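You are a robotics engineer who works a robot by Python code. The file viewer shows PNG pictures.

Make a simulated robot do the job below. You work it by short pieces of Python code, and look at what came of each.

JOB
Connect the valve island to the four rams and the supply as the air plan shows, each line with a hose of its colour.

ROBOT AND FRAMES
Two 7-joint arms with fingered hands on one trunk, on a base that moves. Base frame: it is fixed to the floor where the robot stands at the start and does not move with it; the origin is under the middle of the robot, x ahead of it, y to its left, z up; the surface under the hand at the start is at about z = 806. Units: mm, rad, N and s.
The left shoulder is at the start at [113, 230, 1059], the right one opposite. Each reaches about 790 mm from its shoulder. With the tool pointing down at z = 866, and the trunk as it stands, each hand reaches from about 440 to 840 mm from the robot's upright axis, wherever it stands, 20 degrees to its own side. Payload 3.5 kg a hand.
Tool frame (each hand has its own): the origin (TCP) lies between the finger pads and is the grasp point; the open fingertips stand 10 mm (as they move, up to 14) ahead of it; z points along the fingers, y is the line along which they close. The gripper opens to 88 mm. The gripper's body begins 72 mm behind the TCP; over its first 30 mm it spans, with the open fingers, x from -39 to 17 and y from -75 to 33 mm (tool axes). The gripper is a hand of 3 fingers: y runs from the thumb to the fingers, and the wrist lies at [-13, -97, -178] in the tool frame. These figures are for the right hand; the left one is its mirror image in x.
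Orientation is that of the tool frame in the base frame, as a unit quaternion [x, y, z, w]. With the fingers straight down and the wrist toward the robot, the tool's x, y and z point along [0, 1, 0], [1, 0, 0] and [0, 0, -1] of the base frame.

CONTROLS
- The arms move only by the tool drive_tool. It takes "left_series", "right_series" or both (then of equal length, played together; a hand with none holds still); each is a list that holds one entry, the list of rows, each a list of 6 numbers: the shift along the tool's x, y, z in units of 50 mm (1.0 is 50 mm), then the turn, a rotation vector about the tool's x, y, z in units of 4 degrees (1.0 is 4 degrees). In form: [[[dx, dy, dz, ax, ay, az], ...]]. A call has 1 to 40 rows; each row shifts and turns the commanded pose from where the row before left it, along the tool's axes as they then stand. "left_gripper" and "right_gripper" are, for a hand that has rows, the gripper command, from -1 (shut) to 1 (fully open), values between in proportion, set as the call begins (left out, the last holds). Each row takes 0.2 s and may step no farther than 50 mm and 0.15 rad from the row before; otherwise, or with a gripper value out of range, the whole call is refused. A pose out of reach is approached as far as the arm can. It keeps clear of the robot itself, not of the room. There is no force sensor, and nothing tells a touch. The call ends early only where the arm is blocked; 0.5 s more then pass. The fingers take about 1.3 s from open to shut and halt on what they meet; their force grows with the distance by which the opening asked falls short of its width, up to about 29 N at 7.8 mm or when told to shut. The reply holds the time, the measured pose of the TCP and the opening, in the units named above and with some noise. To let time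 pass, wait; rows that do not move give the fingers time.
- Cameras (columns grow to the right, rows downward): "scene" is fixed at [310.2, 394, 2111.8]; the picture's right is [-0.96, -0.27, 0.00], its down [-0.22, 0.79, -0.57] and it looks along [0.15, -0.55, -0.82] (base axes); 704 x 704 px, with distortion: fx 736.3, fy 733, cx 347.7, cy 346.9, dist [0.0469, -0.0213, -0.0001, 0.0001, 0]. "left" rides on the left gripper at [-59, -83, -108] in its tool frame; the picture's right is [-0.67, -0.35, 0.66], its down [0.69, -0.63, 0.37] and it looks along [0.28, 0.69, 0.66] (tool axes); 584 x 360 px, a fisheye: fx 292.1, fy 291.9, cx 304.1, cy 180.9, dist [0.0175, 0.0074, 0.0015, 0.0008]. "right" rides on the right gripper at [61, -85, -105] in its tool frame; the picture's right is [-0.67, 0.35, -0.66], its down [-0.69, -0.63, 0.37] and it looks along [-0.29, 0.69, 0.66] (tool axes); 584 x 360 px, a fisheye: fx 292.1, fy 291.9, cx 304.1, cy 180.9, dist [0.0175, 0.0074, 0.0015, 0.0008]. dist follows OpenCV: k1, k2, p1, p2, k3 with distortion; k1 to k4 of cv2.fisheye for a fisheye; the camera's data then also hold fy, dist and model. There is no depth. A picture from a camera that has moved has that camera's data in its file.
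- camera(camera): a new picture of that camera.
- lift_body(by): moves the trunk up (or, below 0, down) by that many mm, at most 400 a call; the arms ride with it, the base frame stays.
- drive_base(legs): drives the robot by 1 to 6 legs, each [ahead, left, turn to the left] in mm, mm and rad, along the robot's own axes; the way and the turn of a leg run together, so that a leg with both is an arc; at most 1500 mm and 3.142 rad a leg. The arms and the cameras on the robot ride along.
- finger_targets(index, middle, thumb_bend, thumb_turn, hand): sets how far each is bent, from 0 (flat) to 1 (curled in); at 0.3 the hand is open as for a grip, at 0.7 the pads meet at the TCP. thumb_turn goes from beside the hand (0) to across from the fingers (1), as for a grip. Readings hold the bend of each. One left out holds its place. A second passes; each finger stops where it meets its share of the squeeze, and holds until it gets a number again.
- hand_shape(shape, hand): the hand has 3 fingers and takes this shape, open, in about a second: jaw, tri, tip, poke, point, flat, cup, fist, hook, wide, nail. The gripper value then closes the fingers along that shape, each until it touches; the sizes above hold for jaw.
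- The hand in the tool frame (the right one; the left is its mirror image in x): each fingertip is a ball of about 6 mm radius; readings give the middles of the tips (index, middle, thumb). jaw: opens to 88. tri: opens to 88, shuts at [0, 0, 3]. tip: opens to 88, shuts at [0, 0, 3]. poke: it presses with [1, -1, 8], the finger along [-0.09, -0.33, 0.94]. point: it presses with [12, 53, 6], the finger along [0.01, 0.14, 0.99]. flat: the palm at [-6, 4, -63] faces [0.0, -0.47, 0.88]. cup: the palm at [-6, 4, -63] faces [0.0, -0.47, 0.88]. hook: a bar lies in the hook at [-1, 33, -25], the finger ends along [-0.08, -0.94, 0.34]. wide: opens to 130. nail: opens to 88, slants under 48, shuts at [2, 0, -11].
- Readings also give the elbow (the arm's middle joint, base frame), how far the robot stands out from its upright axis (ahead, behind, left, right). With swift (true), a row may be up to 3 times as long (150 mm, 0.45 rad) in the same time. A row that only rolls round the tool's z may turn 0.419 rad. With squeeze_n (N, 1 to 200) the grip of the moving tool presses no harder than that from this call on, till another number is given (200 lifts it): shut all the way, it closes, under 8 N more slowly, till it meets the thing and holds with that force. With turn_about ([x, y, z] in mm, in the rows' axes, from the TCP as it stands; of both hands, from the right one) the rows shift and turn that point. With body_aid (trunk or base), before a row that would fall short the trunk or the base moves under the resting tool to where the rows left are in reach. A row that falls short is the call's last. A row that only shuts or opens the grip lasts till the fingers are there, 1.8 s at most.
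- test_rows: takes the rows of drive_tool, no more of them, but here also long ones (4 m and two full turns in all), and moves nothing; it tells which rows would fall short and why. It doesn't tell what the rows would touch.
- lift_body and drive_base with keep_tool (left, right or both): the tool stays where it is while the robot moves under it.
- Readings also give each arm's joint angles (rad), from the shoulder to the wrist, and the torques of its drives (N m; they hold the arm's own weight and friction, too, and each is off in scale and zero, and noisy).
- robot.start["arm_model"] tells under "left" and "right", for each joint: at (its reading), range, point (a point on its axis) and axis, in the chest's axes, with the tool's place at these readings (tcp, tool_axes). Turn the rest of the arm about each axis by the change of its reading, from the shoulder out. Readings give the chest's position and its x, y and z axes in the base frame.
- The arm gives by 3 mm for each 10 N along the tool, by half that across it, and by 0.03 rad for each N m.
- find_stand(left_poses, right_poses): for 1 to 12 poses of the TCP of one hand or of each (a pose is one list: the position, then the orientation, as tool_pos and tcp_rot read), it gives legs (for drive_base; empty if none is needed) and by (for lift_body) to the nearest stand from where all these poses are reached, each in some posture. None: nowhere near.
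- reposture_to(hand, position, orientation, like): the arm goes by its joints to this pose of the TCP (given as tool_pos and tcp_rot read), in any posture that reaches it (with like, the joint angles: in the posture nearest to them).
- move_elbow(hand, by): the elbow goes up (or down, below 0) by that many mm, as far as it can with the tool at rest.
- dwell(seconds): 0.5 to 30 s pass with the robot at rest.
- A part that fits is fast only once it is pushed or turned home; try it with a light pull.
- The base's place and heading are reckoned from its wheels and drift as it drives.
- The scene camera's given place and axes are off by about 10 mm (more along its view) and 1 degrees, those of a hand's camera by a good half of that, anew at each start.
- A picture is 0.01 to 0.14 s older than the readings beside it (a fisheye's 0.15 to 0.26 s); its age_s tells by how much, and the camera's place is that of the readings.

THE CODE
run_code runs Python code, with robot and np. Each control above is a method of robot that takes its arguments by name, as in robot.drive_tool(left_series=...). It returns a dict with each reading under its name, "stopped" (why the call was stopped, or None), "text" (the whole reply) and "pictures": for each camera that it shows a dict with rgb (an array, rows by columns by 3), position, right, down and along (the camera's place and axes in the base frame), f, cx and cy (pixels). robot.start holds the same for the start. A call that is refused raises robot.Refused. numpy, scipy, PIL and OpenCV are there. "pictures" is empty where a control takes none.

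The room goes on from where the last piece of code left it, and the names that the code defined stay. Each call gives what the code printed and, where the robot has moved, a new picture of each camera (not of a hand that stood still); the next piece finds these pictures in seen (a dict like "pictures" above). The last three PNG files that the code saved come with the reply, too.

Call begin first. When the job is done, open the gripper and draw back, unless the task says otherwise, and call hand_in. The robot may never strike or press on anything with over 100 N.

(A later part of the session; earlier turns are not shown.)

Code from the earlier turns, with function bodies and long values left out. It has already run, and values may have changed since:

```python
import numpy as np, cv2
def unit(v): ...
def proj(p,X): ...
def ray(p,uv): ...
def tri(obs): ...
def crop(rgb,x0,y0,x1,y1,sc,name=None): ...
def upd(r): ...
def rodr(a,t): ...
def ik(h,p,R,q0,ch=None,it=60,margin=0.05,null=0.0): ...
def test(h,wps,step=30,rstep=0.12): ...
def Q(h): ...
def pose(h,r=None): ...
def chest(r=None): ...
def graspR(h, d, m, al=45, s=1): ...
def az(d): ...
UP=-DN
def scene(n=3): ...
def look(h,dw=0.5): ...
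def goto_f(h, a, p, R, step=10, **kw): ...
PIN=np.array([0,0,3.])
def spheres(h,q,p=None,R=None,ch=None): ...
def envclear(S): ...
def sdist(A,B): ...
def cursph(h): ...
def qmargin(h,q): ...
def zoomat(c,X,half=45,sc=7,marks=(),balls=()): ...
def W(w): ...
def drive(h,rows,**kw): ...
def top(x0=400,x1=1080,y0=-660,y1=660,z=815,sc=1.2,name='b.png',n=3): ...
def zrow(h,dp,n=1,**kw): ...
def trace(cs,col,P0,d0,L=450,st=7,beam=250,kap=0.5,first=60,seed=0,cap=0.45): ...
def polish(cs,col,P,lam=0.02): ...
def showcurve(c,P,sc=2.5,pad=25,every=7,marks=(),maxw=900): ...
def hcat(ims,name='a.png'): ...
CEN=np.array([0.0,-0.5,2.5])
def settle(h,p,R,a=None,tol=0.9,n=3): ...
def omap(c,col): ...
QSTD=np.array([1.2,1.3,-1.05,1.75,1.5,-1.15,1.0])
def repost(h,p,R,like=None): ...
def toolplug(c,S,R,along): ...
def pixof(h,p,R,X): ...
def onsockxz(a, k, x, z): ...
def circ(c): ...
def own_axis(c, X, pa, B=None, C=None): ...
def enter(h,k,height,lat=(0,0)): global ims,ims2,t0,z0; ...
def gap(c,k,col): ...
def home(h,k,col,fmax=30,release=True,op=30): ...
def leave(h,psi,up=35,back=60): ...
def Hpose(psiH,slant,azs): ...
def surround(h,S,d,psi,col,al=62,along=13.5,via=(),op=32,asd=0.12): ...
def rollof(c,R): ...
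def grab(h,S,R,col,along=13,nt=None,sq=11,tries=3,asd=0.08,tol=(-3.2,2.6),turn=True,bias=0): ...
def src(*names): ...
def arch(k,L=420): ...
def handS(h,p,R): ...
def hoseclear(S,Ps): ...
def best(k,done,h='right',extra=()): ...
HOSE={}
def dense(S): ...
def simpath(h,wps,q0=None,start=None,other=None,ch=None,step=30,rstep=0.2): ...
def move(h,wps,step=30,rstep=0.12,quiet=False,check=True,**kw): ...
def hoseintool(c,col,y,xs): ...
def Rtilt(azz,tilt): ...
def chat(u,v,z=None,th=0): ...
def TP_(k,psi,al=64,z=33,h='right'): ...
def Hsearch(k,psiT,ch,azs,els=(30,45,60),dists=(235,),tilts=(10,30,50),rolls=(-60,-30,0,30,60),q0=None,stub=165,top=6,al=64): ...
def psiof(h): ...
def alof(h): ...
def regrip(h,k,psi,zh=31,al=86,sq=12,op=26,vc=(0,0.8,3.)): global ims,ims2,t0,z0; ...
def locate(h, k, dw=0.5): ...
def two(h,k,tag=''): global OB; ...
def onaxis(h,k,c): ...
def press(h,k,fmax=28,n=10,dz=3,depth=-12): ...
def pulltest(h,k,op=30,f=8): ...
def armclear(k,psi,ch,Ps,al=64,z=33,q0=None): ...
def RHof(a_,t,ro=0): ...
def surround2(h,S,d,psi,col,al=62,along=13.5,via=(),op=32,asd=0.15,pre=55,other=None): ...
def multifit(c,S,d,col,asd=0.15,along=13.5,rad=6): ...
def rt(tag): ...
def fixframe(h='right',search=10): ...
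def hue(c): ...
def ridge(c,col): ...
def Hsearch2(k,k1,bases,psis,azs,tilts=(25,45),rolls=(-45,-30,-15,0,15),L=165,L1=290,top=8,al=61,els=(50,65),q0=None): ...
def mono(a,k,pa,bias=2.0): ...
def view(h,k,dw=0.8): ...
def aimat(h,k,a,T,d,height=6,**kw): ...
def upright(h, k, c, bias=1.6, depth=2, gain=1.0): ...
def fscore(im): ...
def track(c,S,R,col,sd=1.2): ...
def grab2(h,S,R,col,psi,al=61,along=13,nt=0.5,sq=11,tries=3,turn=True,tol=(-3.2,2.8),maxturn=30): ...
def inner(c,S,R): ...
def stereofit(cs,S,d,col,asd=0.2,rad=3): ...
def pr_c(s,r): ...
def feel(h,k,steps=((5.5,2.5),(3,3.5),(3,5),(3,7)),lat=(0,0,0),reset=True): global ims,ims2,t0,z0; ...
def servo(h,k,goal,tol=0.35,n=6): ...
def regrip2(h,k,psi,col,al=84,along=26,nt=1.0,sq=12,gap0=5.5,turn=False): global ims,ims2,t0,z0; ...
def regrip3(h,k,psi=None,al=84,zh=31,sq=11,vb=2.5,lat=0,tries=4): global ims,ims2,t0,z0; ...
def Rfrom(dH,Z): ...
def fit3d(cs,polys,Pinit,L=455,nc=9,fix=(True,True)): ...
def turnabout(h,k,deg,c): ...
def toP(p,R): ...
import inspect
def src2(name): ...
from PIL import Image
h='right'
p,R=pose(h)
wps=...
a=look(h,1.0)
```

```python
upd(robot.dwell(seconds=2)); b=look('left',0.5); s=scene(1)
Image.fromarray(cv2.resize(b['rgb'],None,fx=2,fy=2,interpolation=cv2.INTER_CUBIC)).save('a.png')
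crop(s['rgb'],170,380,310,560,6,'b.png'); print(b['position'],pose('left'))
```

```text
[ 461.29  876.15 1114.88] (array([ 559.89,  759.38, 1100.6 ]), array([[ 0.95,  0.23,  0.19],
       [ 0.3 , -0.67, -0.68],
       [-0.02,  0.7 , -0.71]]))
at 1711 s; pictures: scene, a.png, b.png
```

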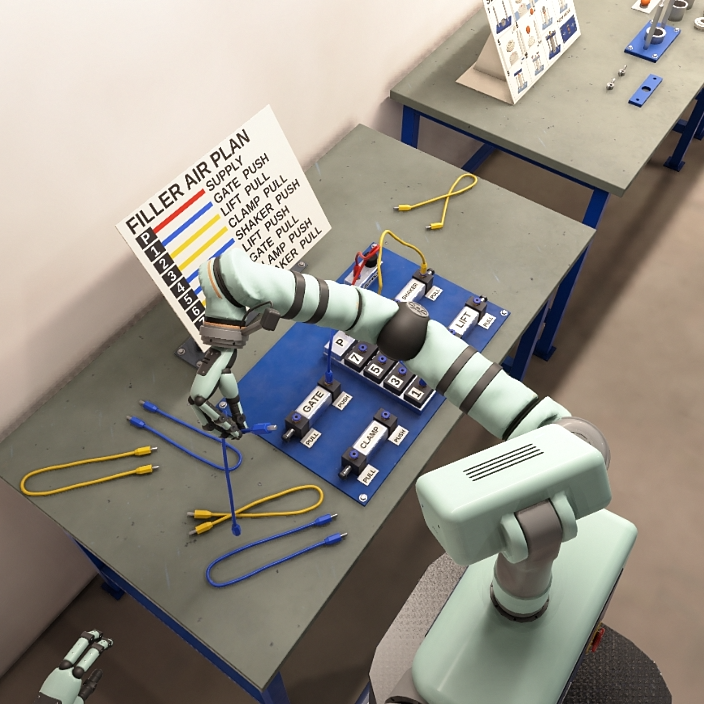

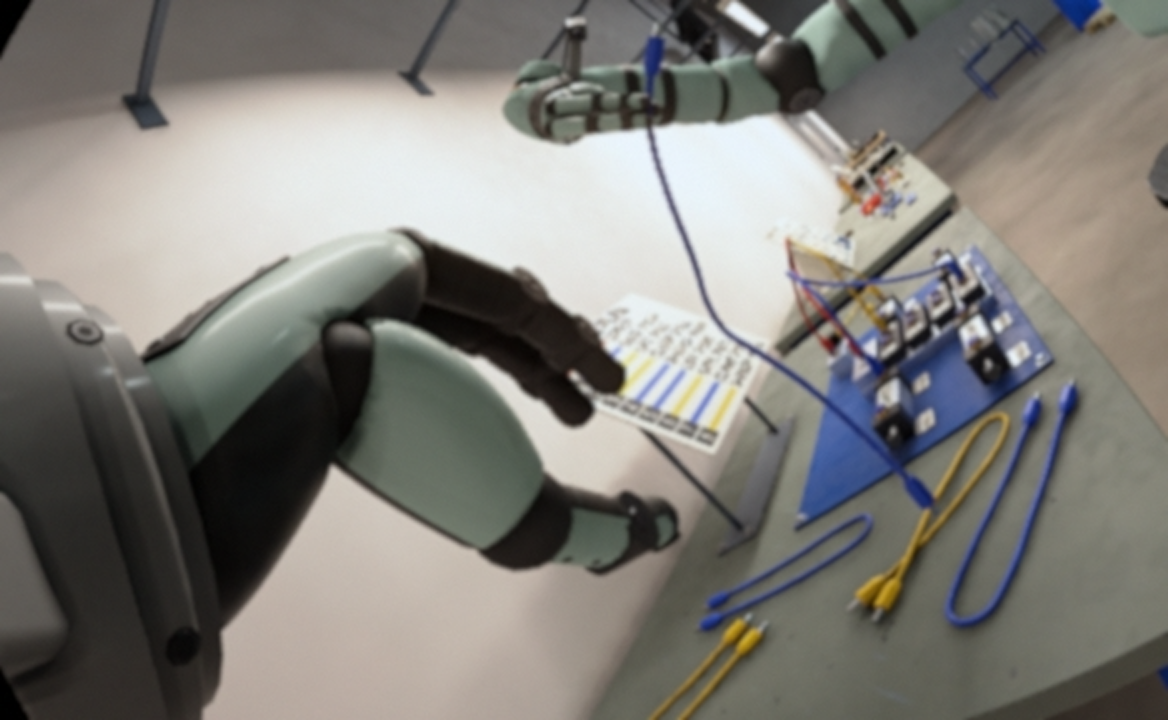

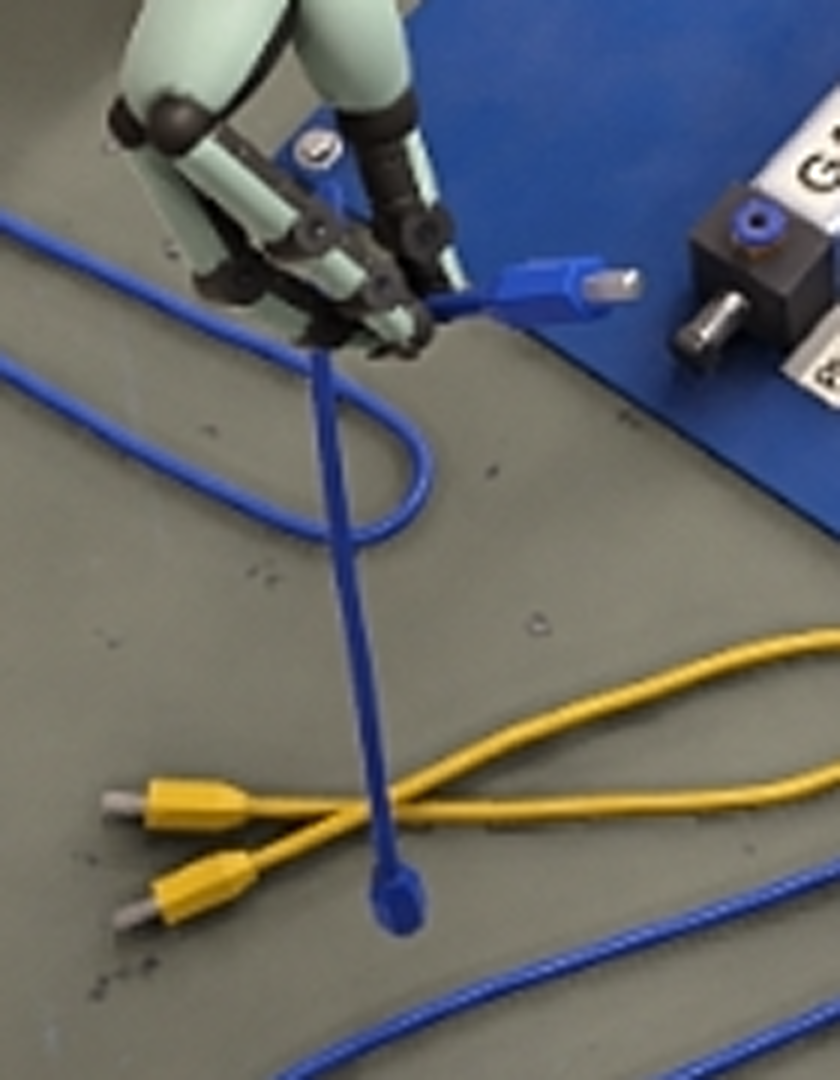

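```python
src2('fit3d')
Tl,e=tri([(b,(453.7,237.2)),(s,(235,523.8))]); print(Tl,e)
Tu,e=tri([(b,(325.3,46)),(s,(251.3,429))]); print(Tu,e)
pl=np.array([(651,92),(650,125),(657,165),(675,215),(695,265),(708,305),(727,330),(770,358),(820,395),(865,435),(908,475)])/2-0.25
ps=np.array([(490,297),(430,305),(345,240),(325,190),(320,350),(335,520),(360,690),(392,865)])/6+[170,380]-0.4
```

```text
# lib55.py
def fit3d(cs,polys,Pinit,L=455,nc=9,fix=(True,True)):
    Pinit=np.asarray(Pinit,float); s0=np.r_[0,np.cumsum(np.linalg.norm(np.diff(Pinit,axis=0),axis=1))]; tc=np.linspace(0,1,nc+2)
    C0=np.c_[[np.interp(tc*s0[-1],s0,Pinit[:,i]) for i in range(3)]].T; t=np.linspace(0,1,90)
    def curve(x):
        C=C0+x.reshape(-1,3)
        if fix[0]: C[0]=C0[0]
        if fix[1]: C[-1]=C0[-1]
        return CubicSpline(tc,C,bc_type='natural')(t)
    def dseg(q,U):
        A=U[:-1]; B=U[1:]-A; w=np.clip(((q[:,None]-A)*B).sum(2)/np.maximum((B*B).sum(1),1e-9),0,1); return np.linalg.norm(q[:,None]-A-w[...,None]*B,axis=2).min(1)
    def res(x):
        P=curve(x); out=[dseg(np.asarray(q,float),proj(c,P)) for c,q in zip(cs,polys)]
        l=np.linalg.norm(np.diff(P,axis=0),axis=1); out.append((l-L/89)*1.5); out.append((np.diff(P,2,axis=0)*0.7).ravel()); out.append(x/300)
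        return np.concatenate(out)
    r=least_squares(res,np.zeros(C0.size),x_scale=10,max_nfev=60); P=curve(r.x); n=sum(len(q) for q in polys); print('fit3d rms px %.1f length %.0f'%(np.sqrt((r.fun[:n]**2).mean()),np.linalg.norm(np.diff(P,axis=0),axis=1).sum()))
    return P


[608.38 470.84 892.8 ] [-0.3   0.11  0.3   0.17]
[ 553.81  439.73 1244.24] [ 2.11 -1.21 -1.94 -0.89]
at 1711 s; pictures: none, as the robot has not moved
```

```python
pr=pose('right')[0]
P=fit3d([b,s],[pl,ps[[0,1,4,5,6,7]]],[Tu,pr,(630,440,1170),(690,420,1070),(650,450,980),Tl])
sl=np.r_[0,np.cumsum(np.linalg.norm(np.diff(P[::-1],axis=0),axis=1))][::-1]
for i in range(0,90,6): print(i,P[i].round(0),round(sl[i]))
hcat([showcurve(b,P,maxw=600),showcurve(s,P,maxw=600)])
```

```text
fit3d rms px 0.7 length 453
0 [ 554.  440. 1244.] 453
6 [ 575.  452. 1226.] 423
12 [ 592.  456. 1202.] 393
18 [ 608.  448. 1176.] 362
24 [ 625.  431. 1159.] 332
30 [ 641.  409. 1144.] 301
36 [ 656.  393. 1124.] 270
42 [ 672.  388. 1098.] 240
48 [ 674.  393. 1069.] 209
54 [ 663.  405. 1043.] 179
60 [ 648.  424. 1024.] 148
66 [ 635.  441. 1003.] 118
72 [626. 452. 976.] 87
78 [619. 459. 947.] 56
84 [613. 465. 917.] 26
at 1711 s; pictures: a.png
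```

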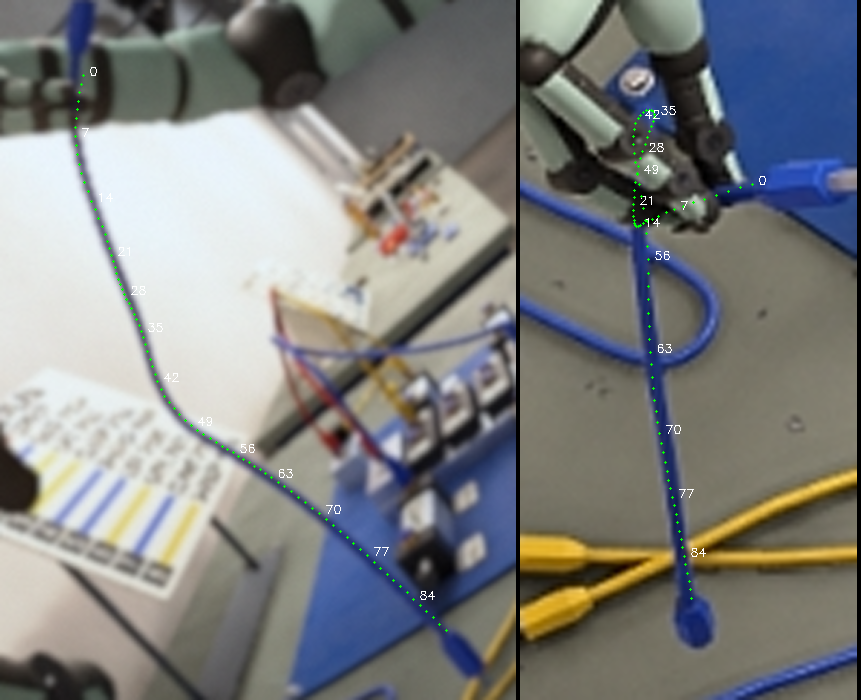

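```python
def atlen(P,s):
    Pr=P[::-1]; l=np.r_[0,np.cumsum(np.linalg.norm(np.diff(Pr,axis=0),axis=1))]
    f=lambda s:np.array([np.interp(s,l,Pr[:,i]) for i in range(3)])
    return f(s),unit(f(s-14)-f(s+14))
X,d=atlen(P,160); print(X,d,PIN,CEN)
SR=cursph('right')
for psi in (-80,-60,-40,-20,0,20,40,60):
    Rl=graspR('left',d,az(psi),0,1); pl_=X-Rl@np.array([0,0,2.5])
    q,e,er=ik('left',pl_,Rl,Q('left'),it=80,null=0.2); S_=spheres('left',q,pl_,Rl)
    print(psi,Rl[:,2],'err %.1f %.2f margin %.2f other %.0f env %.0f hose %.0f'%(e,er,qmargin('left',q),sdist(S_,SR),envclear(S_).min(),hoseclear(dense(S_)[:-0 or None],[P[:40]])),q)
```

```text
[ 653.97  416.58 1031.37] [-0.48  0.65 -0.59] [0. 0. 3.] [ 0.  -0.5  2.5]
-80 [-0.25 -0.75 -0.61] err 23.4 0.05 margin 0.26 other 127 env 194 hose 49 [ 1.65  0.32 -1.83  0.33 -1.85 -2.6  -1.45]
-60 [ 0.19 -0.58 -0.79] err 0.0 0.00 margin 0.39 other 85 env 207 hose 42 [ 1.99  0.61 -2.12  1.06 -2.47 -1.5  -2.2 ]
-40 [ 0.62 -0.22 -0.75] err 0.0 0.00 margin 0.14 other -5 env 196 hose -10 [ 2.4   0.6  -2.42  1.6  -2.62 -0.58 -2.5 ]
-20 [ 0.83  0.13 -0.54] err 3.2 0.02 margin 0.05 other -8 env 184 hose -12 [ 2.62  0.36 -2.52  1.83 -2.23  0.05 -2.95]
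0 [ 0.87  0.36 -0.33] err 2.8 0.01 margin 0.05 other 27 env 173 hose 35 [ 2.7   0.14 -2.52  1.83 -2.17  0.39 -2.95]
20 [ 0.85  0.51 -0.14] err 8.1 0.04 margin 0.05 other 69 env 168 hose 59 [ 2.73 -0.04 -2.52  1.81 -2.11  0.63 -2.95]
40 [0.79 0.61 0.03] err 18.1 0.08 margin 0.05 other 98 env 157 hose 63 [ 2.74 -0.18 -2.52  1.78 -2.06  0.84 -2.95]
60 [0.69 0.7  0.2 ] err 33.9 0.14 margin 0.05 other 95 env 146 hose 63 [ 2.75 -0.3  -2.52  1.77 -2.02  1.02 -2.95]
at 1711 s; pictures: none, as the robot has not moved
```

```python
print(Q('left'))
pr,Rr=pose('right'); out=[]
for dl in (-60,-40,-20,0,20,40):
  Z=rodr(UP,np.radians(dl))
  for pos in [(560,450,1240),(560,350,1240),(620,450,1240),(500,450,1240),(620,350,1240),(560,530,1220),(640,530,1220)]:
    pos=np.array(pos,float); R1=Z@Rr; qr,e,er=ik('right',pos,R1,Q('right'),it=50,null=0.2)
    if e>2 or er>0.01: continue
    SR=spheres('right',qr,pos,R1); P1=(P-pr)@Z.T+pos; X1,d1=atlen(P1,160)
    for psi in range(-100,81,20):
        Rl=graspR('left',d1,az(psi),0,1); pl_=X1-Rl@np.array([0,0,2.5])
        q,e,er=ik('left',pl_,Rl,Q('left'),it=50,null=0.2)
        if e>2 or er>0.01: continue
        S_=spheres('left',q,pl_,Rl); co=sdist(S_,SR); hc=hoseclear(dense(S_),[P1[:40]]); ml=qmargin('left',q); mr=qmargin('right',qr)
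        ins=az(130+dl)@az(psi)
        out.append((min(ml,0.4)*2.5+min(mr,0.2)*2.5+min(co,60)/60+min(hc,40)/40+0.3*ins,dl,pos,psi,'mL %.2f mR %.2f other %.0f hose %.0f ins %.2f'%(ml,mr,co,hc,ins),Rl[:,2],q))
out.sort(key=lambda x:-x[0])
for o in out[:14]: print('%.2f'%o[0],*o[1:])
```

```text
[ 1.8   1.8  -2.    1.63 -2.46 -1.41 -1.47]
3.20 0 [ 620.  450. 1240.] -60 mL 0.45 mR 0.27 other 79 hose 42 ins -0.98 [ 0.19 -0.58 -0.79] [ 1.84  0.39 -2.05  0.49 -2.35 -1.9  -1.95]
3.20 -20 [ 560.  450. 1240.] -80 mL 0.47 mR 0.45 other 60 hose 42 ins -0.98 [-0.02 -0.61 -0.79] [ 1.92  0.42 -2.02  0.77 -2.39 -1.97 -2.06]
3.19 0 [ 500.  450. 1240.] -80 mL 0.61 mR 0.18 other 143 hose 49 ins -0.87 [-0.25 -0.75 -0.61] [ 1.74  0.58 -1.84  0.96 -2.26 -2.05 -1.92]
3.04 -20 [ 500.  450. 1240.] -80 mL 0.34 mR 0.46 other 75 hose 42 ins -0.98 [-0.02 -0.61 -0.79] [ 2.05  0.6  -2.06  1.26 -2.53 -1.6  -2.27]
3.02 0 [ 560.  450. 1240.] -60 mL 0.37 mR 0.16 other 86 hose 42 ins -0.98 [ 0.19 -0.58 -0.79] [ 2.01  0.65 -2.12  1.14 -2.49 -1.44 -2.23]
2.98 -20 [ 560.  530. 1220.] -80 mL 0.38 mR 0.63 other 49 hose 42 ins -0.98 [-0.02 -0.61 -0.79] [ 1.87  0.62 -2.02  0.92 -2.48 -1.98 -2.15]
2.96 0 [ 560.  530. 1220.] -60 mL 0.30 mR 0.39 other 80 hose 42 ins -0.98 [ 0.19 -0.58 -0.79] [ 1.94  0.81 -2.11  1.2  -2.56 -1.53 -2.26]
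2.93 -40 [ 500.  450. 1240.] -100 mL 0.39 mR 0.58 other 44 hose 42 ins -0.98 [-0.23 -0.57 -0.79] [ 2.    0.42 -1.97  1.04 -2.47 -2.01 -2.16]
2.91 -40 [ 560.  350. 1240.] 0 mL 0.16 mR 0.50 other 100 hose 63 ins 0.00 [ 1.   -0.04  0.03] [ 2.76 -0.15 -2.34  1.77 -2.67  0.74 -2.84]
2.89 0 [ 500.  450. 1240.] -60 mL 0.29 mR 0.18 other 93 hose 42 ins -0.98 [ 0.19 -0.58 -0.79] [ 2.1   0.78 -2.14  1.51 -2.57 -1.19 -2.36]
2.82 -40 [ 560.  450. 1240.] 40 mL 0.05 mR 0.70 other 132 hose 64 ins 0.64 [0.89 0.24 0.39] [ 2.73 -0.35 -2.44  1.9  -2.66  1.37 -2.88]
2.82 -40 [ 500.  450. 1240.] 40 mL 0.05 mR 0.58 other 97 hose 64 ins 0.64 [0.89 0.24 0.39] [ 2.83 -0.35 -2.26  2.03 -2.63  1.53 -2.93]
2.81 -20 [ 500.  450. 1240.] 20 mL 0.12 mR 0.46 other 84 hose 63 ins -0.00 [0.95 0.31 0.03] [ 2.84 -0.08 -2.3   2.07 -2.44  0.98 -2.86]
2.79 -40 [ 620.  350. 1240.] 0 mL 0.11 mR 0.53 other 107 hose 63 ins 0.00 [ 1.   -0.04  0.03] [ 2.63 -0.14 -2.45  1.58 -2.69  0.61 -2.85]
at 1711 s; pictures: none, as the robot has not moved
```

```python
Z=rodr(UP,np.radians(-40)); pos=np.array([570,380,1245.]); R1=Z@Rr
move('right',[(pos,R1)],step=10,rstep=0.05)
P1=(P-pr)@Z.T+pos; X1,d1=atlen(P1,160); print(X1,d1); SR=cursph('right')
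for psi in (-30,-20,-10,0,10):
    Rl=graspR('left',d1,az(psi),0,1); pl_=X1-Rl@np.array([0,0,2.5])
    q,e,er=ik('left',pl_,Rl,Q('left'),it=80,null=0.2); S_=spheres('left',q,pl_,Rl)
    print(psi,Rl[:,2],'err %.1f %.2f margin %.2f other %.0f env %.0f hose %.0f'%(e,er,qmargin('left',q),sdist(S_,SR),envclear(S_).min(),hoseclear(dense(S_),[P1[:40]])),q)
upd(robot.dwell(seconds=2)); b=look('left',0.5); s=scene(1)
hcat([showcurve(b,P1,maxw=600,pad=50),showcurve(s,P1,maxw=600)])
```

```text
right at [ 569.89  379.21 1243.5 ] err [-0.11 -0.79 -1.5 ] rot 0.2 w 0.0 margin 0.52
[ 613.12  301.55 1036.17] [ 0.04  0.81 -0.59]
-30 [ 0.95 -0.22 -0.23] err 0.4 0.00 margin 0.05 other 48 env 146 hose 56 [ 2.59  0.24 -2.29  1.84 -2.81  0.4  -2.95]
-20 [ 0.98 -0.16 -0.14] err 0.8 0.00 margin 0.05 other 66 env 144 hose 59 [ 2.62  0.16 -2.3   1.86 -2.81  0.56 -2.95]
-10 [ 0.99 -0.1  -0.06] err 0.1 0.00 margin 0.05 other 79 env 142 hose 61 [ 2.64  0.09 -2.31  1.87 -2.81  0.71 -2.95]
0 [ 1.   -0.04  0.03] err 0.0 0.00 margin 0.07 other 97 env 138 hose 63 [ 2.73 -0.06 -2.37  1.85 -2.8   0.78 -2.82]
10 [0.99 0.03 0.11] err 0.0 0.00 margin 0.14 other 114 env 133 hose 63 [ 2.76 -0.16 -2.38  1.82 -2.72  0.87 -2.83]
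at 1717 s; pictures: scene, right, a.png
```

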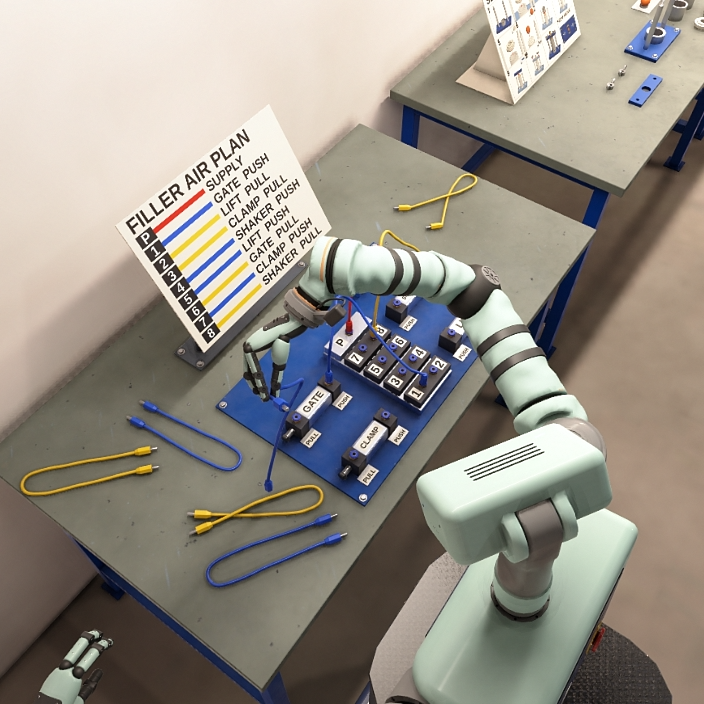

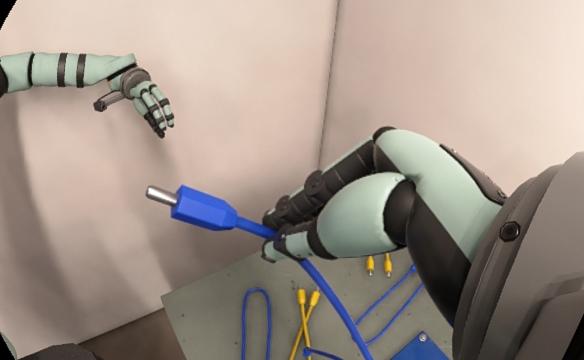

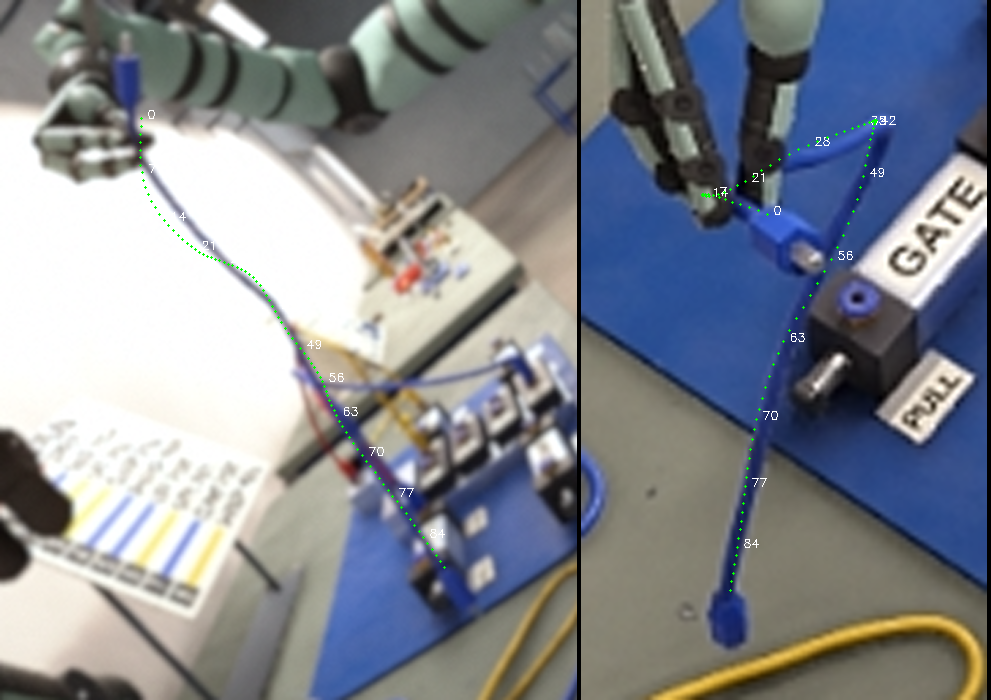

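```python
h='left'; Rl=graspR(h,d1,az(8),0,1); p0,R0=pose(h)
pre=X1-Rl[:,2]*95+[0,25,0]
wps=[(np.array([520,560,1090.]),None),(np.array([490,430,1060.]),Rl),(pre,Rl)]
from scipy.spatial.transform import Rotation as Rot, Slerp
def slerp(R0,R1,t): return Slerp([0,1],Rot.from_matrix([R0,R1]))(t).as_matrix()
wps[0]=(np.array([520,600,1090.]),slerp(R0,Rl,0.55))
print(simpath(h,wps),test(h,wps))
HOSE['tmp']=P1
print(simpath(h,wps)); del HOSE['tmp']
```

```text
{'err': 384.1, 'margin': 0.03, 'env': 127.56, 'other': 138.62, 'hose': 254.58, 'q': array([-0.09,  2.54,  0.59,  2.48, -2.83,  0.15, -2.97])} left hand would fall short: row 4, 5, 6, 7, 8, 9, 10, 11, 12, 13, 14, 15, 16, 17, 18, 19, 20 (row 4: joint 5 at its end (1 is at the shoulder); short by 8.0 mm and 0.052 rad; another posture of the arm reaches the last pose; with body_aid the robot looks for a place from which the rows are in reach)
left fingertips at the last pose, as now bent (base frame): [[496.0, -151.0, 1004.0], [491.0, -162.0, 1013.0], [499.0, -129.0, 1046.0]]
{'err': 384.1, 'margin': 0.03, 'env': 127.56, 'other': 138.62, 'hose': 81.09, 'q': array([-0.09,  2.54,  0.59,  2.48, -2.83,  0.15, -2.97])}
at 1717 s; pictures: scene
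```

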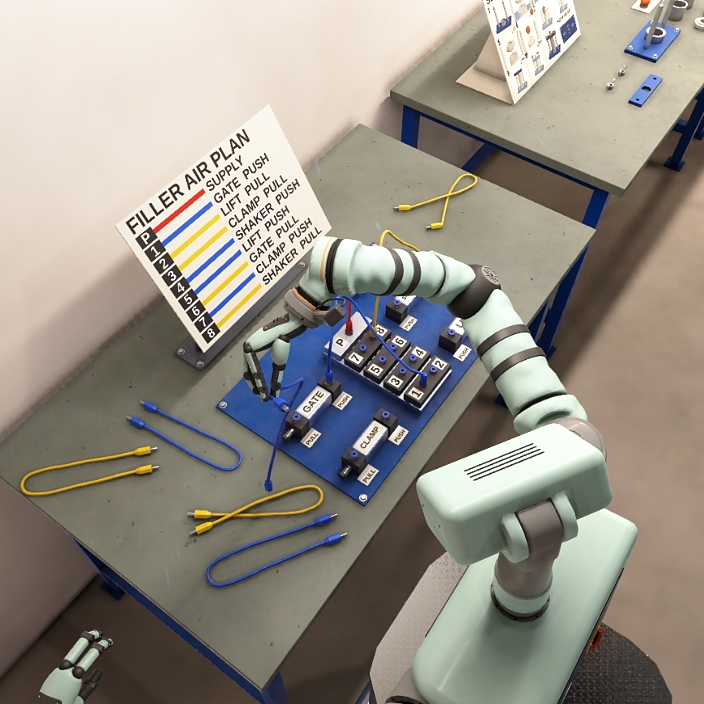

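```python
print(QSTD, [ (round(j['range'][0],2),round(j['range'][1],2)) for j in robot.start['arm_model']['left']['joints']] if 'joints' in robot.start['arm_model']['left'] else robot.start['arm_model']['left'].keys())
qf=np.array([2.76,-0.16,-2.38,1.82,0.42,-0.87,0.31])
for seed in (qf,QSTD,np.array([1.2,0.9,-1.2,1.6,0,-0.5,0])):
    for nm,(p_,R_) in dict(pre=(pre,Rl),g=(X1,Rl),H1=(np.array([600,400,1100.]),RHof(100,35,0)),H2=(np.array([600,400,1100.]),RHof(100,35,-30)),H3=(np.array([600,400,1100.]),RHof(100,35,30))).items():
        q,e,er=ik('left',p_,R_,seed,it=100,null=0.2); print(nm,'%.1f %.2f m %.2f'%(e,er,qmargin('left',q)),q)
print(RHof(100,35,0),RHof(100,35,-30))
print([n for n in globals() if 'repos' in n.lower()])
```

```text
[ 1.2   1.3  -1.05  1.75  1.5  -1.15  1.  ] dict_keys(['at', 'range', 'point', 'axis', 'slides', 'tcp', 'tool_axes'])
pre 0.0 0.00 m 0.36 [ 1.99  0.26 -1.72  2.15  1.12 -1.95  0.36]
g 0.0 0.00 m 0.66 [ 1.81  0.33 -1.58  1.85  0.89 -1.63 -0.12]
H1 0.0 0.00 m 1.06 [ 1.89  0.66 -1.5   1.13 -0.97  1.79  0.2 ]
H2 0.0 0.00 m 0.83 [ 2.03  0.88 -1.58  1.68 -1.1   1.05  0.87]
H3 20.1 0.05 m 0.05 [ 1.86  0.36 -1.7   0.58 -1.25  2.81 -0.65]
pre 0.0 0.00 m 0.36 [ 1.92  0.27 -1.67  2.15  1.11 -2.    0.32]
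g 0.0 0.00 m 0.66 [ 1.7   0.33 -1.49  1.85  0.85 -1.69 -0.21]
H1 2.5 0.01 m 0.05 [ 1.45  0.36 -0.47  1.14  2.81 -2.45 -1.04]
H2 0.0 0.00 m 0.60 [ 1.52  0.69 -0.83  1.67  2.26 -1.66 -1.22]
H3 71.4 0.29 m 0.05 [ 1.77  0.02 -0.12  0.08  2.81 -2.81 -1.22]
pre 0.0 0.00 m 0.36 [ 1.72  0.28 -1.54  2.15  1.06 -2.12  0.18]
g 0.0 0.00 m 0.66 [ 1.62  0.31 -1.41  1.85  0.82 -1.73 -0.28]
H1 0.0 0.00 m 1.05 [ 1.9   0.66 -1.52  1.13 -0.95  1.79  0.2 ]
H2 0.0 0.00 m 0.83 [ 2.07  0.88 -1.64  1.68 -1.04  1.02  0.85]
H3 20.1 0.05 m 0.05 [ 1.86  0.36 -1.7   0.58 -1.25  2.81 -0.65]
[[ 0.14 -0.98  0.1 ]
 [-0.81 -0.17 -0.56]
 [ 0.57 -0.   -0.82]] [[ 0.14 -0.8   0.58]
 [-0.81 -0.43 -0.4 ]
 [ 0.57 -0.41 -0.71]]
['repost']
at 1717 s; pictures: none, as the robot has not moved
```

```python
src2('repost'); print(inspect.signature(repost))
import time; t_=time.time()
qA=np.array([1.52,0.69,-0.83,1.67,2.26,-1.66,-1.22]); qB=np.array([1.9,0.66,-1.5,1.13,-0.97,1.79,0.2])
for q0 in (qA,qB):
    o=Hsearch2('Cs','7',[(60,130),(110,130),(60,60)],(-20,-40),(-150,-120,-90,-60,180,150,120,90),tilts=(35,),rolls=(-45,-20,0,20),els=(60,),q0=q0,top=6); print(time.time()-t_)
```

```text
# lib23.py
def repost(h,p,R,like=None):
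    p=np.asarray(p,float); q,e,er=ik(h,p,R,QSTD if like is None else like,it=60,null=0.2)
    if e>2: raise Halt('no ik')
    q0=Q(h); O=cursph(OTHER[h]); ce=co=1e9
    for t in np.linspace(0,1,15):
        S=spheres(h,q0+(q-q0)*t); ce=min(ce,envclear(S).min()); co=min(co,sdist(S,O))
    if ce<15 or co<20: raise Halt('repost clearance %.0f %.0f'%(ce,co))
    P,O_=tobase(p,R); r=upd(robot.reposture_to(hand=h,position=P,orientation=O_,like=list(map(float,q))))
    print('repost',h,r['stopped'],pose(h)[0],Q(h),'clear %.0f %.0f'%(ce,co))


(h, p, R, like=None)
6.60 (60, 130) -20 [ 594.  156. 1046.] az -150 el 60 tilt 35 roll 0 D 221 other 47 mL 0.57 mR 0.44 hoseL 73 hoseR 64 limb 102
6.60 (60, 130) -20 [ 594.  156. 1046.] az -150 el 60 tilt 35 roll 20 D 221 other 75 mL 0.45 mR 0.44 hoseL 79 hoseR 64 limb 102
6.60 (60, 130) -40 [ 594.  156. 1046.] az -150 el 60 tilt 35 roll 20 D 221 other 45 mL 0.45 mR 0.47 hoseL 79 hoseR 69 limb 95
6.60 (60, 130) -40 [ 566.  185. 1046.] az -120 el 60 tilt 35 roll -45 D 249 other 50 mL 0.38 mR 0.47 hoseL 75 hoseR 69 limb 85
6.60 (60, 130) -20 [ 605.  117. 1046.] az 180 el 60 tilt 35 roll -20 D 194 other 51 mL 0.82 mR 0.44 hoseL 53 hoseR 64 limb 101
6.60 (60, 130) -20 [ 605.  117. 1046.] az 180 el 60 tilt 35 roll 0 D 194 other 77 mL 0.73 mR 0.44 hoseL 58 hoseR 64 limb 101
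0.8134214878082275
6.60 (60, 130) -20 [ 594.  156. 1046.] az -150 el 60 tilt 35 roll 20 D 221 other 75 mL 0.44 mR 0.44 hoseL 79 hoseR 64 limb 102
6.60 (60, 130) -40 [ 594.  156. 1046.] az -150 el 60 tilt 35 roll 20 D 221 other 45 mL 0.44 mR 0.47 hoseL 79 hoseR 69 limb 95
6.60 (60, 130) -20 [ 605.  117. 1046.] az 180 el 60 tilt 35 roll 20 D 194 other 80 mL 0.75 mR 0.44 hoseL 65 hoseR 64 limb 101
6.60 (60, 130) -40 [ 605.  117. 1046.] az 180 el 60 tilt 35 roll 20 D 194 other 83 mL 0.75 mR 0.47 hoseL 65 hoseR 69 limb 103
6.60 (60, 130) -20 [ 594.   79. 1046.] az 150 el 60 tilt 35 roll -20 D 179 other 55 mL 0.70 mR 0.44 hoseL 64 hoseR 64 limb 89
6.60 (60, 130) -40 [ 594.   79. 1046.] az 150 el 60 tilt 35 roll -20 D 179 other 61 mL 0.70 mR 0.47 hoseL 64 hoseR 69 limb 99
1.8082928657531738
at 1717 s; pictures: none, as the robot has not moved
```

```python
qg=np.array([1.81,0.33,-1.58,1.85,0.89,-1.63,-0.12])
for R_ in (RHof(120,35,-30),RHof(150,35,0),RHof(180,35,10)):
    w=simpath('left',[(np.array([610,400,1080.]),R_)],q0=qg,start=(X1,Rl)); print(w)
repost('left',np.array([560,620,1060.]),Rl,qg)
wps=[(np.array([520,460,1040.]),Rl),(pre,Rl)]
print(simpath(h,wps),test(h,wps))
```

```text
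{'err': 0.0, 'margin': 0.57, 'env': 154.19, 'other': 22.02, 'hose': 207.74, 'q': array([ 1.76,  0.83, -1.23,  1.78,  2.05, -1.19, -0.99])}
{'err': 0.0, 'margin': 0.57, 'env': 151.96, 'other': 31.25, 'hose': 200.46, 'q': array([ 1.56,  0.86, -1.06,  1.74,  2.14, -1.07, -0.86])}
{'err': 0.0, 'margin': 0.53, 'env': 149.71, 'other': 43.76, 'hose': 196.61, 'q': array([ 1.49,  0.88, -1.02,  1.96,  1.54, -0.95, -0.1 ])}
Traceback (most recent call last):
  File "code322", line 4, in <module>
    repost('left',np.array([560,620,1060.]),Rl,qg)
    ~~~~~~^^^^^^^^^^^^^^^^^^^^^^^^^^^^^^^^^^^^^^^^
Halt: no ik
at 1717 s; pictures: none, as the robot has not moved
```

```python
for p_ in [(560,520,1060),(600,560,1060),(640,600,1060),(560,460,1050),(650,520,1060),(540,420,1040)]:
    p_=np.array(p_,float); q,e,er=ik('left',p_,Rl,qg,it=80,null=0.2); q0=Q('left'); O=cursph('right'); ce=co=ch=1e9
    for t in np.linspace(0,1,25):
        S_=spheres('left',q0+(q-q0)*t); ce=min(ce,envclear(S_).min()); co=min(co,sdist(S_,O)); ch=min(ch,hoseclear(dense(S_),[P1]))
    print(p_,'%.1f %.2f m %.2f env %.0f other %.0f hose %.0f'%(e,er,qmargin('left',q),ce,co,ch),q)
```

```text
[ 560.  520. 1060.] 25.1 0.02 m 0.05 env 212 other 54 hose 68 [ 2.54  0.58 -2.52  2.46  0.48 -1.31  0.72]
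[ 600.  560. 1060.] 1.6 0.00 m 0.05 env 216 other 138 hose 156 [ 2.41  0.94 -2.52  2.46  0.28 -1.19  0.4 ]
[ 640.  600. 1060.] 0.0 0.00 m 0.15 env 216 other 225 hose 218 [ 1.43  1.39 -1.4   2.36  0.57 -1.01 -0.63]
[ 560.  460. 1050.] 0.3 0.00 m 0.05 env 206 other 137 hose 106 [ 1.48  0.81 -1.38  2.46  0.84 -1.87 -0.21]
[ 650.  520. 1060.] 0.0 0.00 m 0.24 env 216 other 161 hose 142 [ 1.5   1.09 -1.4   2.27  0.68 -1.28 -0.53]
[ 540.  420. 1040.] 0.0 0.00 m 0.10 env 178 other 98 hose 82 [ 1.68  0.64 -1.57  2.41  0.94 -1.99  0.08]
at 1717 s; pictures: none, as the robot has not moved
```

```python
repost('left',np.array([650,540,1060.]),Rl,qg)
wps=[(np.array([560,440,1040.]),Rl),(X1-Rl[:,2]*80+[0,40,0],Rl)]
HOSE['tmp']=P1; print(simpath(h,wps),test(h,wps))
move(h,wps,step=20,grip=W(40),squeeze_n=200); del HOSE['tmp']
b1=look(h,1.0)
move(h,[(X1-Rl[:,2]*70+[0,-25,-25],Rl)],step=15)
b2=look(h,1.0); s=scene(1)
hcat([showcurve(b1,P1,maxw=600,pad=50),showcurve(b2,P1,maxw=600,pad=50)])
```

```text
repost left None [ 649.43  540.24 1059.7 ] [ 1.48  1.16 -1.42  2.3   0.62 -1.21 -0.53] clear 216 175
{'err': 0.0, 'margin': 0.11, 'env': 132.03, 'other': 161.78, 'hose': 61.49, 'q': array([ 1.44,  0.32, -1.38,  2.17,  0.89, -2.14, -0.1 ])} every row is in reach
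left fingertips at the last pose, as now bent (base frame): [[516.0, -141.0, 1006.0], [511.0, -152.0, 1015.0], [519.0, -119.0, 1048.0]]
left at [ 533.78  340.78 1028.5 ] err [ 0.31  0.32 -0.22] rot 0.6 w 39.5 margin 0.32
left at [ 542.76  275.33 1004.3 ] err [-0.67 -0.27 -0.35] rot 0.5 w 39.5 margin 0.54
at 1727 s; pictures: scene, left, a.png
```

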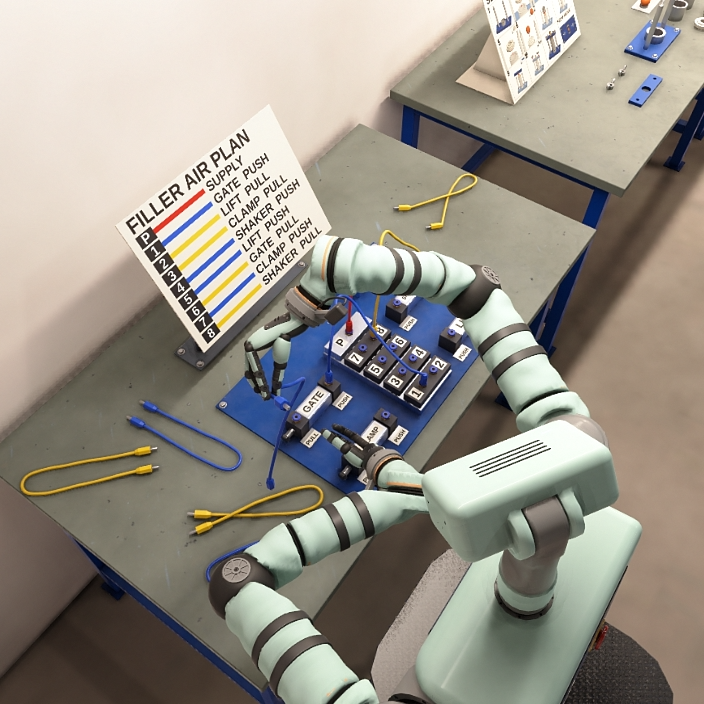

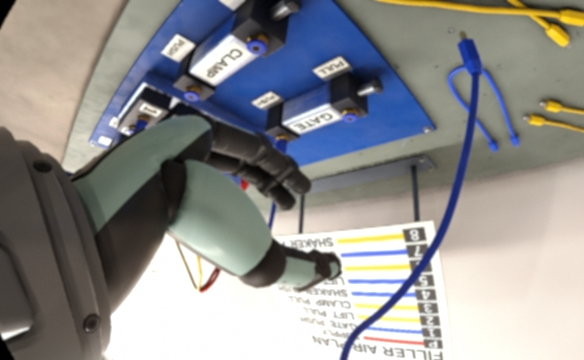

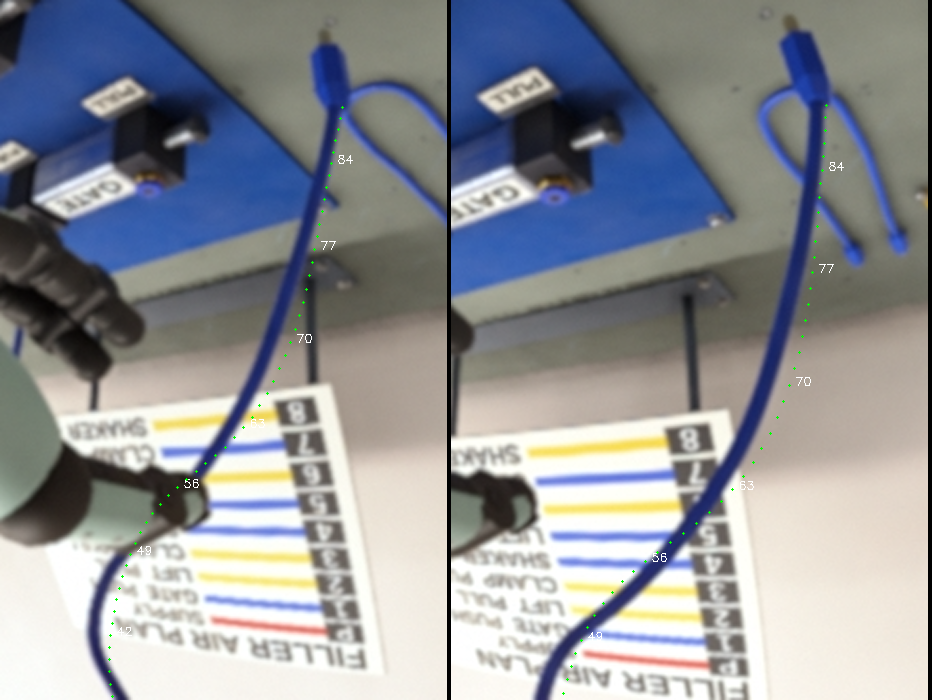

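```python
def frompx(c,Pc,px,pad=50,maxw=600,xoff=0):
    uv=proj(c,Pc); H,Wd=c['rgb'].shape[:2]
    x0,y0=np.maximum(uv.min(0)-pad,0).astype(int); x1=int(min(uv[:,0].max()+pad,Wd)); y1=int(min(uv[:,1].max()+pad,H))
    sc=min(maxw/(x1-x0),700/(y1-y0),6); return (np.asarray(px,float)-[xoff,0])/sc+[x0,y0]-0.5
u1=frompx(b1,P1,(335,108)); u2=frompx(b2,P1,(820,105),xoff=451)
Tl,e=tri([(b1,u1),(b2,u2)]); print(Tl,e)
Pt=trace([b1,b2],'b',Tl,unit(P1[-8]-P1[-1]),L=240); Pt=polish([b1,b2],'b',Pt)
X2,d2=atlen(Pt[::-1],160); print(X2,d2,Pt[::4].round(0))
hcat([showcurve(b1,Pt,maxw=600,pad=40,marks=[X2]),showcurve(b2,Pt,maxw=600,pad=40,marks=[X2]),showcurve(s,Pt,maxw=300,pad=20,marks=[X2])])
```

```text
[610.29 370.26 898.65] [-0.   -0.04  0.    0.03]
[ 625.53  296.53 1033.1 ] [-0.69  0.71 -0.13] [[ 613.  367.  899.]
 [ 612.  360.  926.]
 [ 612.  350.  953.]
 [ 611.  340.  979.]
 [ 612.  328. 1004.]
 [ 615.  311. 1026.]
 [ 632.  291. 1033.]
 [ 655.  274. 1033.]
 [ 677.  258. 1033.]]
at 1727 s; pictures: a.png
```

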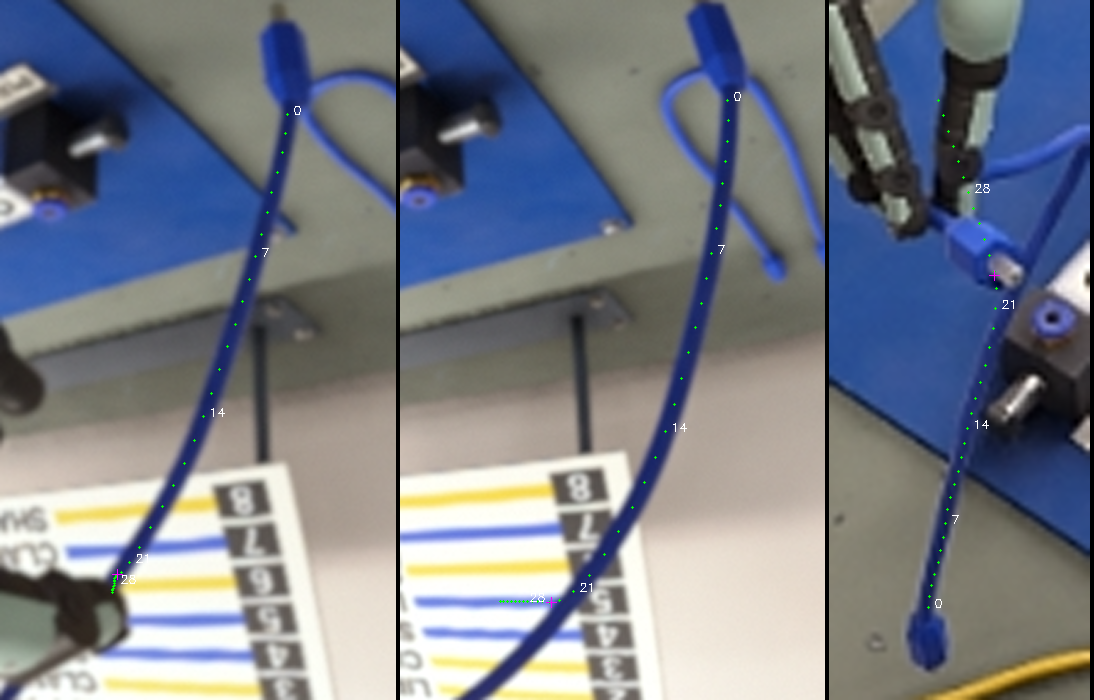

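```python
def onplane(c,uv,X0,n):
    v=ray(c,uv); t=((np.asarray(X0,float)-c['position'])@n)/(v@n); return c['position']+v*t[:,None]
U=np.array([frompx(b2,P1,q,xoff=451) for q in [(745,452),(715,500),(690,530),(660,565),(630,595),(600,620),(570,645),(548,685)]])
E=onplane(b2,U,[612.5,0,0],np.array([1.,0,0])); print(E.round(0))
Pt2=np.r_[Pt[:18],E[1:]]
X2,d2=atlen(Pt2[::-1],160); print(X2,d2)
hcat([showcurve(b1,Pt2,maxw=600,pad=40,marks=[X2]),showcurve(b2,Pt2,maxw=600,pad=40,marks=[X2]),showcurve(s,Pt2,maxw=300,pad=20,marks=[X2])])
```

```text
[[ 612.  328. 1009.]
 [ 612.  318. 1022.]
 [ 612.  310. 1031.]
 [ 612.  300. 1042.]
 [ 612.  290. 1052.]
 [ 612.  279. 1061.]
 [ 612.  268. 1071.]
 [ 612.  261. 1086.]]
[ 612.5   299.77 1042.16] [ 0.    0.69 -0.72]
at 1727 s; pictures: a.png
```

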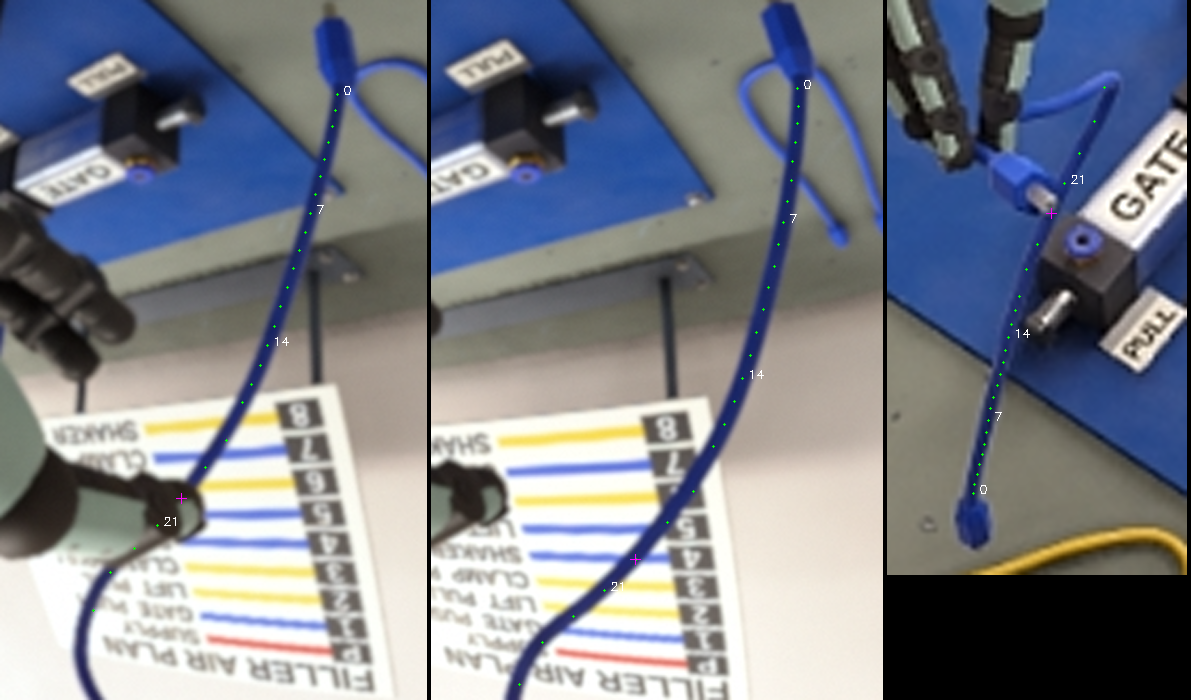

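```python
Rl=graspR(h,d2,az(0),0,1); pg=X2-Rl@np.array([0,0,2.0])
c=look(h); goto_f(h,c,pg-Rl[:,2]*35,Rl,step=12); c=look(h); goto_f(h,c,pg,Rl,step=8,grip=W(30)); c=look(h,1.0); c=settle(h,pg,Rl,c,tol=1.0,n=2)
print((Pt2[17:24]-c['fp'])@c['fR']); 
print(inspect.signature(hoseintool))
hcat([zoomat(c,X2,60,6,marks=list(Pt2[15:24]))])
```

```text
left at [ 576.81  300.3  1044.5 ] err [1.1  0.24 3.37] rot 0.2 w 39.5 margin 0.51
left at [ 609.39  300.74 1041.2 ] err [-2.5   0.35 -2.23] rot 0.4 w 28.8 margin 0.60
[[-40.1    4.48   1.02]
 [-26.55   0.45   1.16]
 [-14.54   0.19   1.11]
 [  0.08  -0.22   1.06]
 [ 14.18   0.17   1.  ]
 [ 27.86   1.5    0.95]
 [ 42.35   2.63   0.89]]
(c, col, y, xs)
at 1733 s; pictures: scene, left, a.png
```

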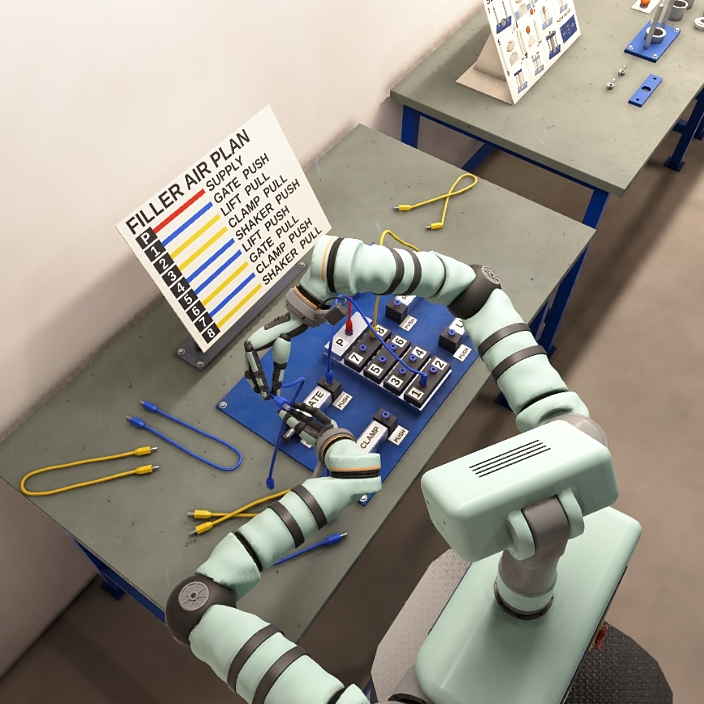

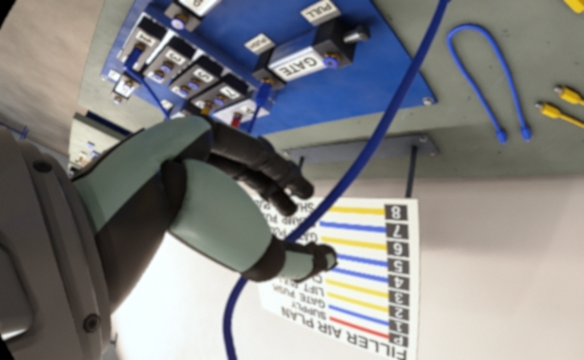

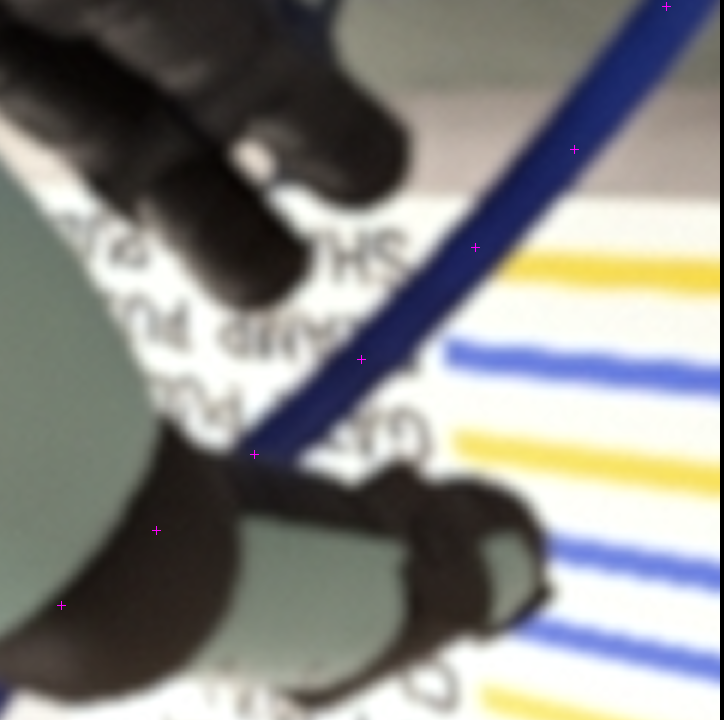

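```python
zrow(h,-1.2*Rl[:,2],1); drive(h,[[0]*6],grip=-1,squeeze_n=8); c=look(h,1.0); print(c['tips'].ravel())
try: print(hoseintool(c,'b',0,[-25,-20,-15]))
except Exception as e: print(e)
hcat([zoomat(c,X2,60,6)])
```

```text
[ -8.8   1.    3.4   7.6   3.8   5.4  -1.5 -12.1   3.1]
[(-25, 16.5, 0.83), (-20, 16.2, 0.8), (-15, 16.0, 0.72)]
at 1736 s; pictures: scene, left, a.png
```

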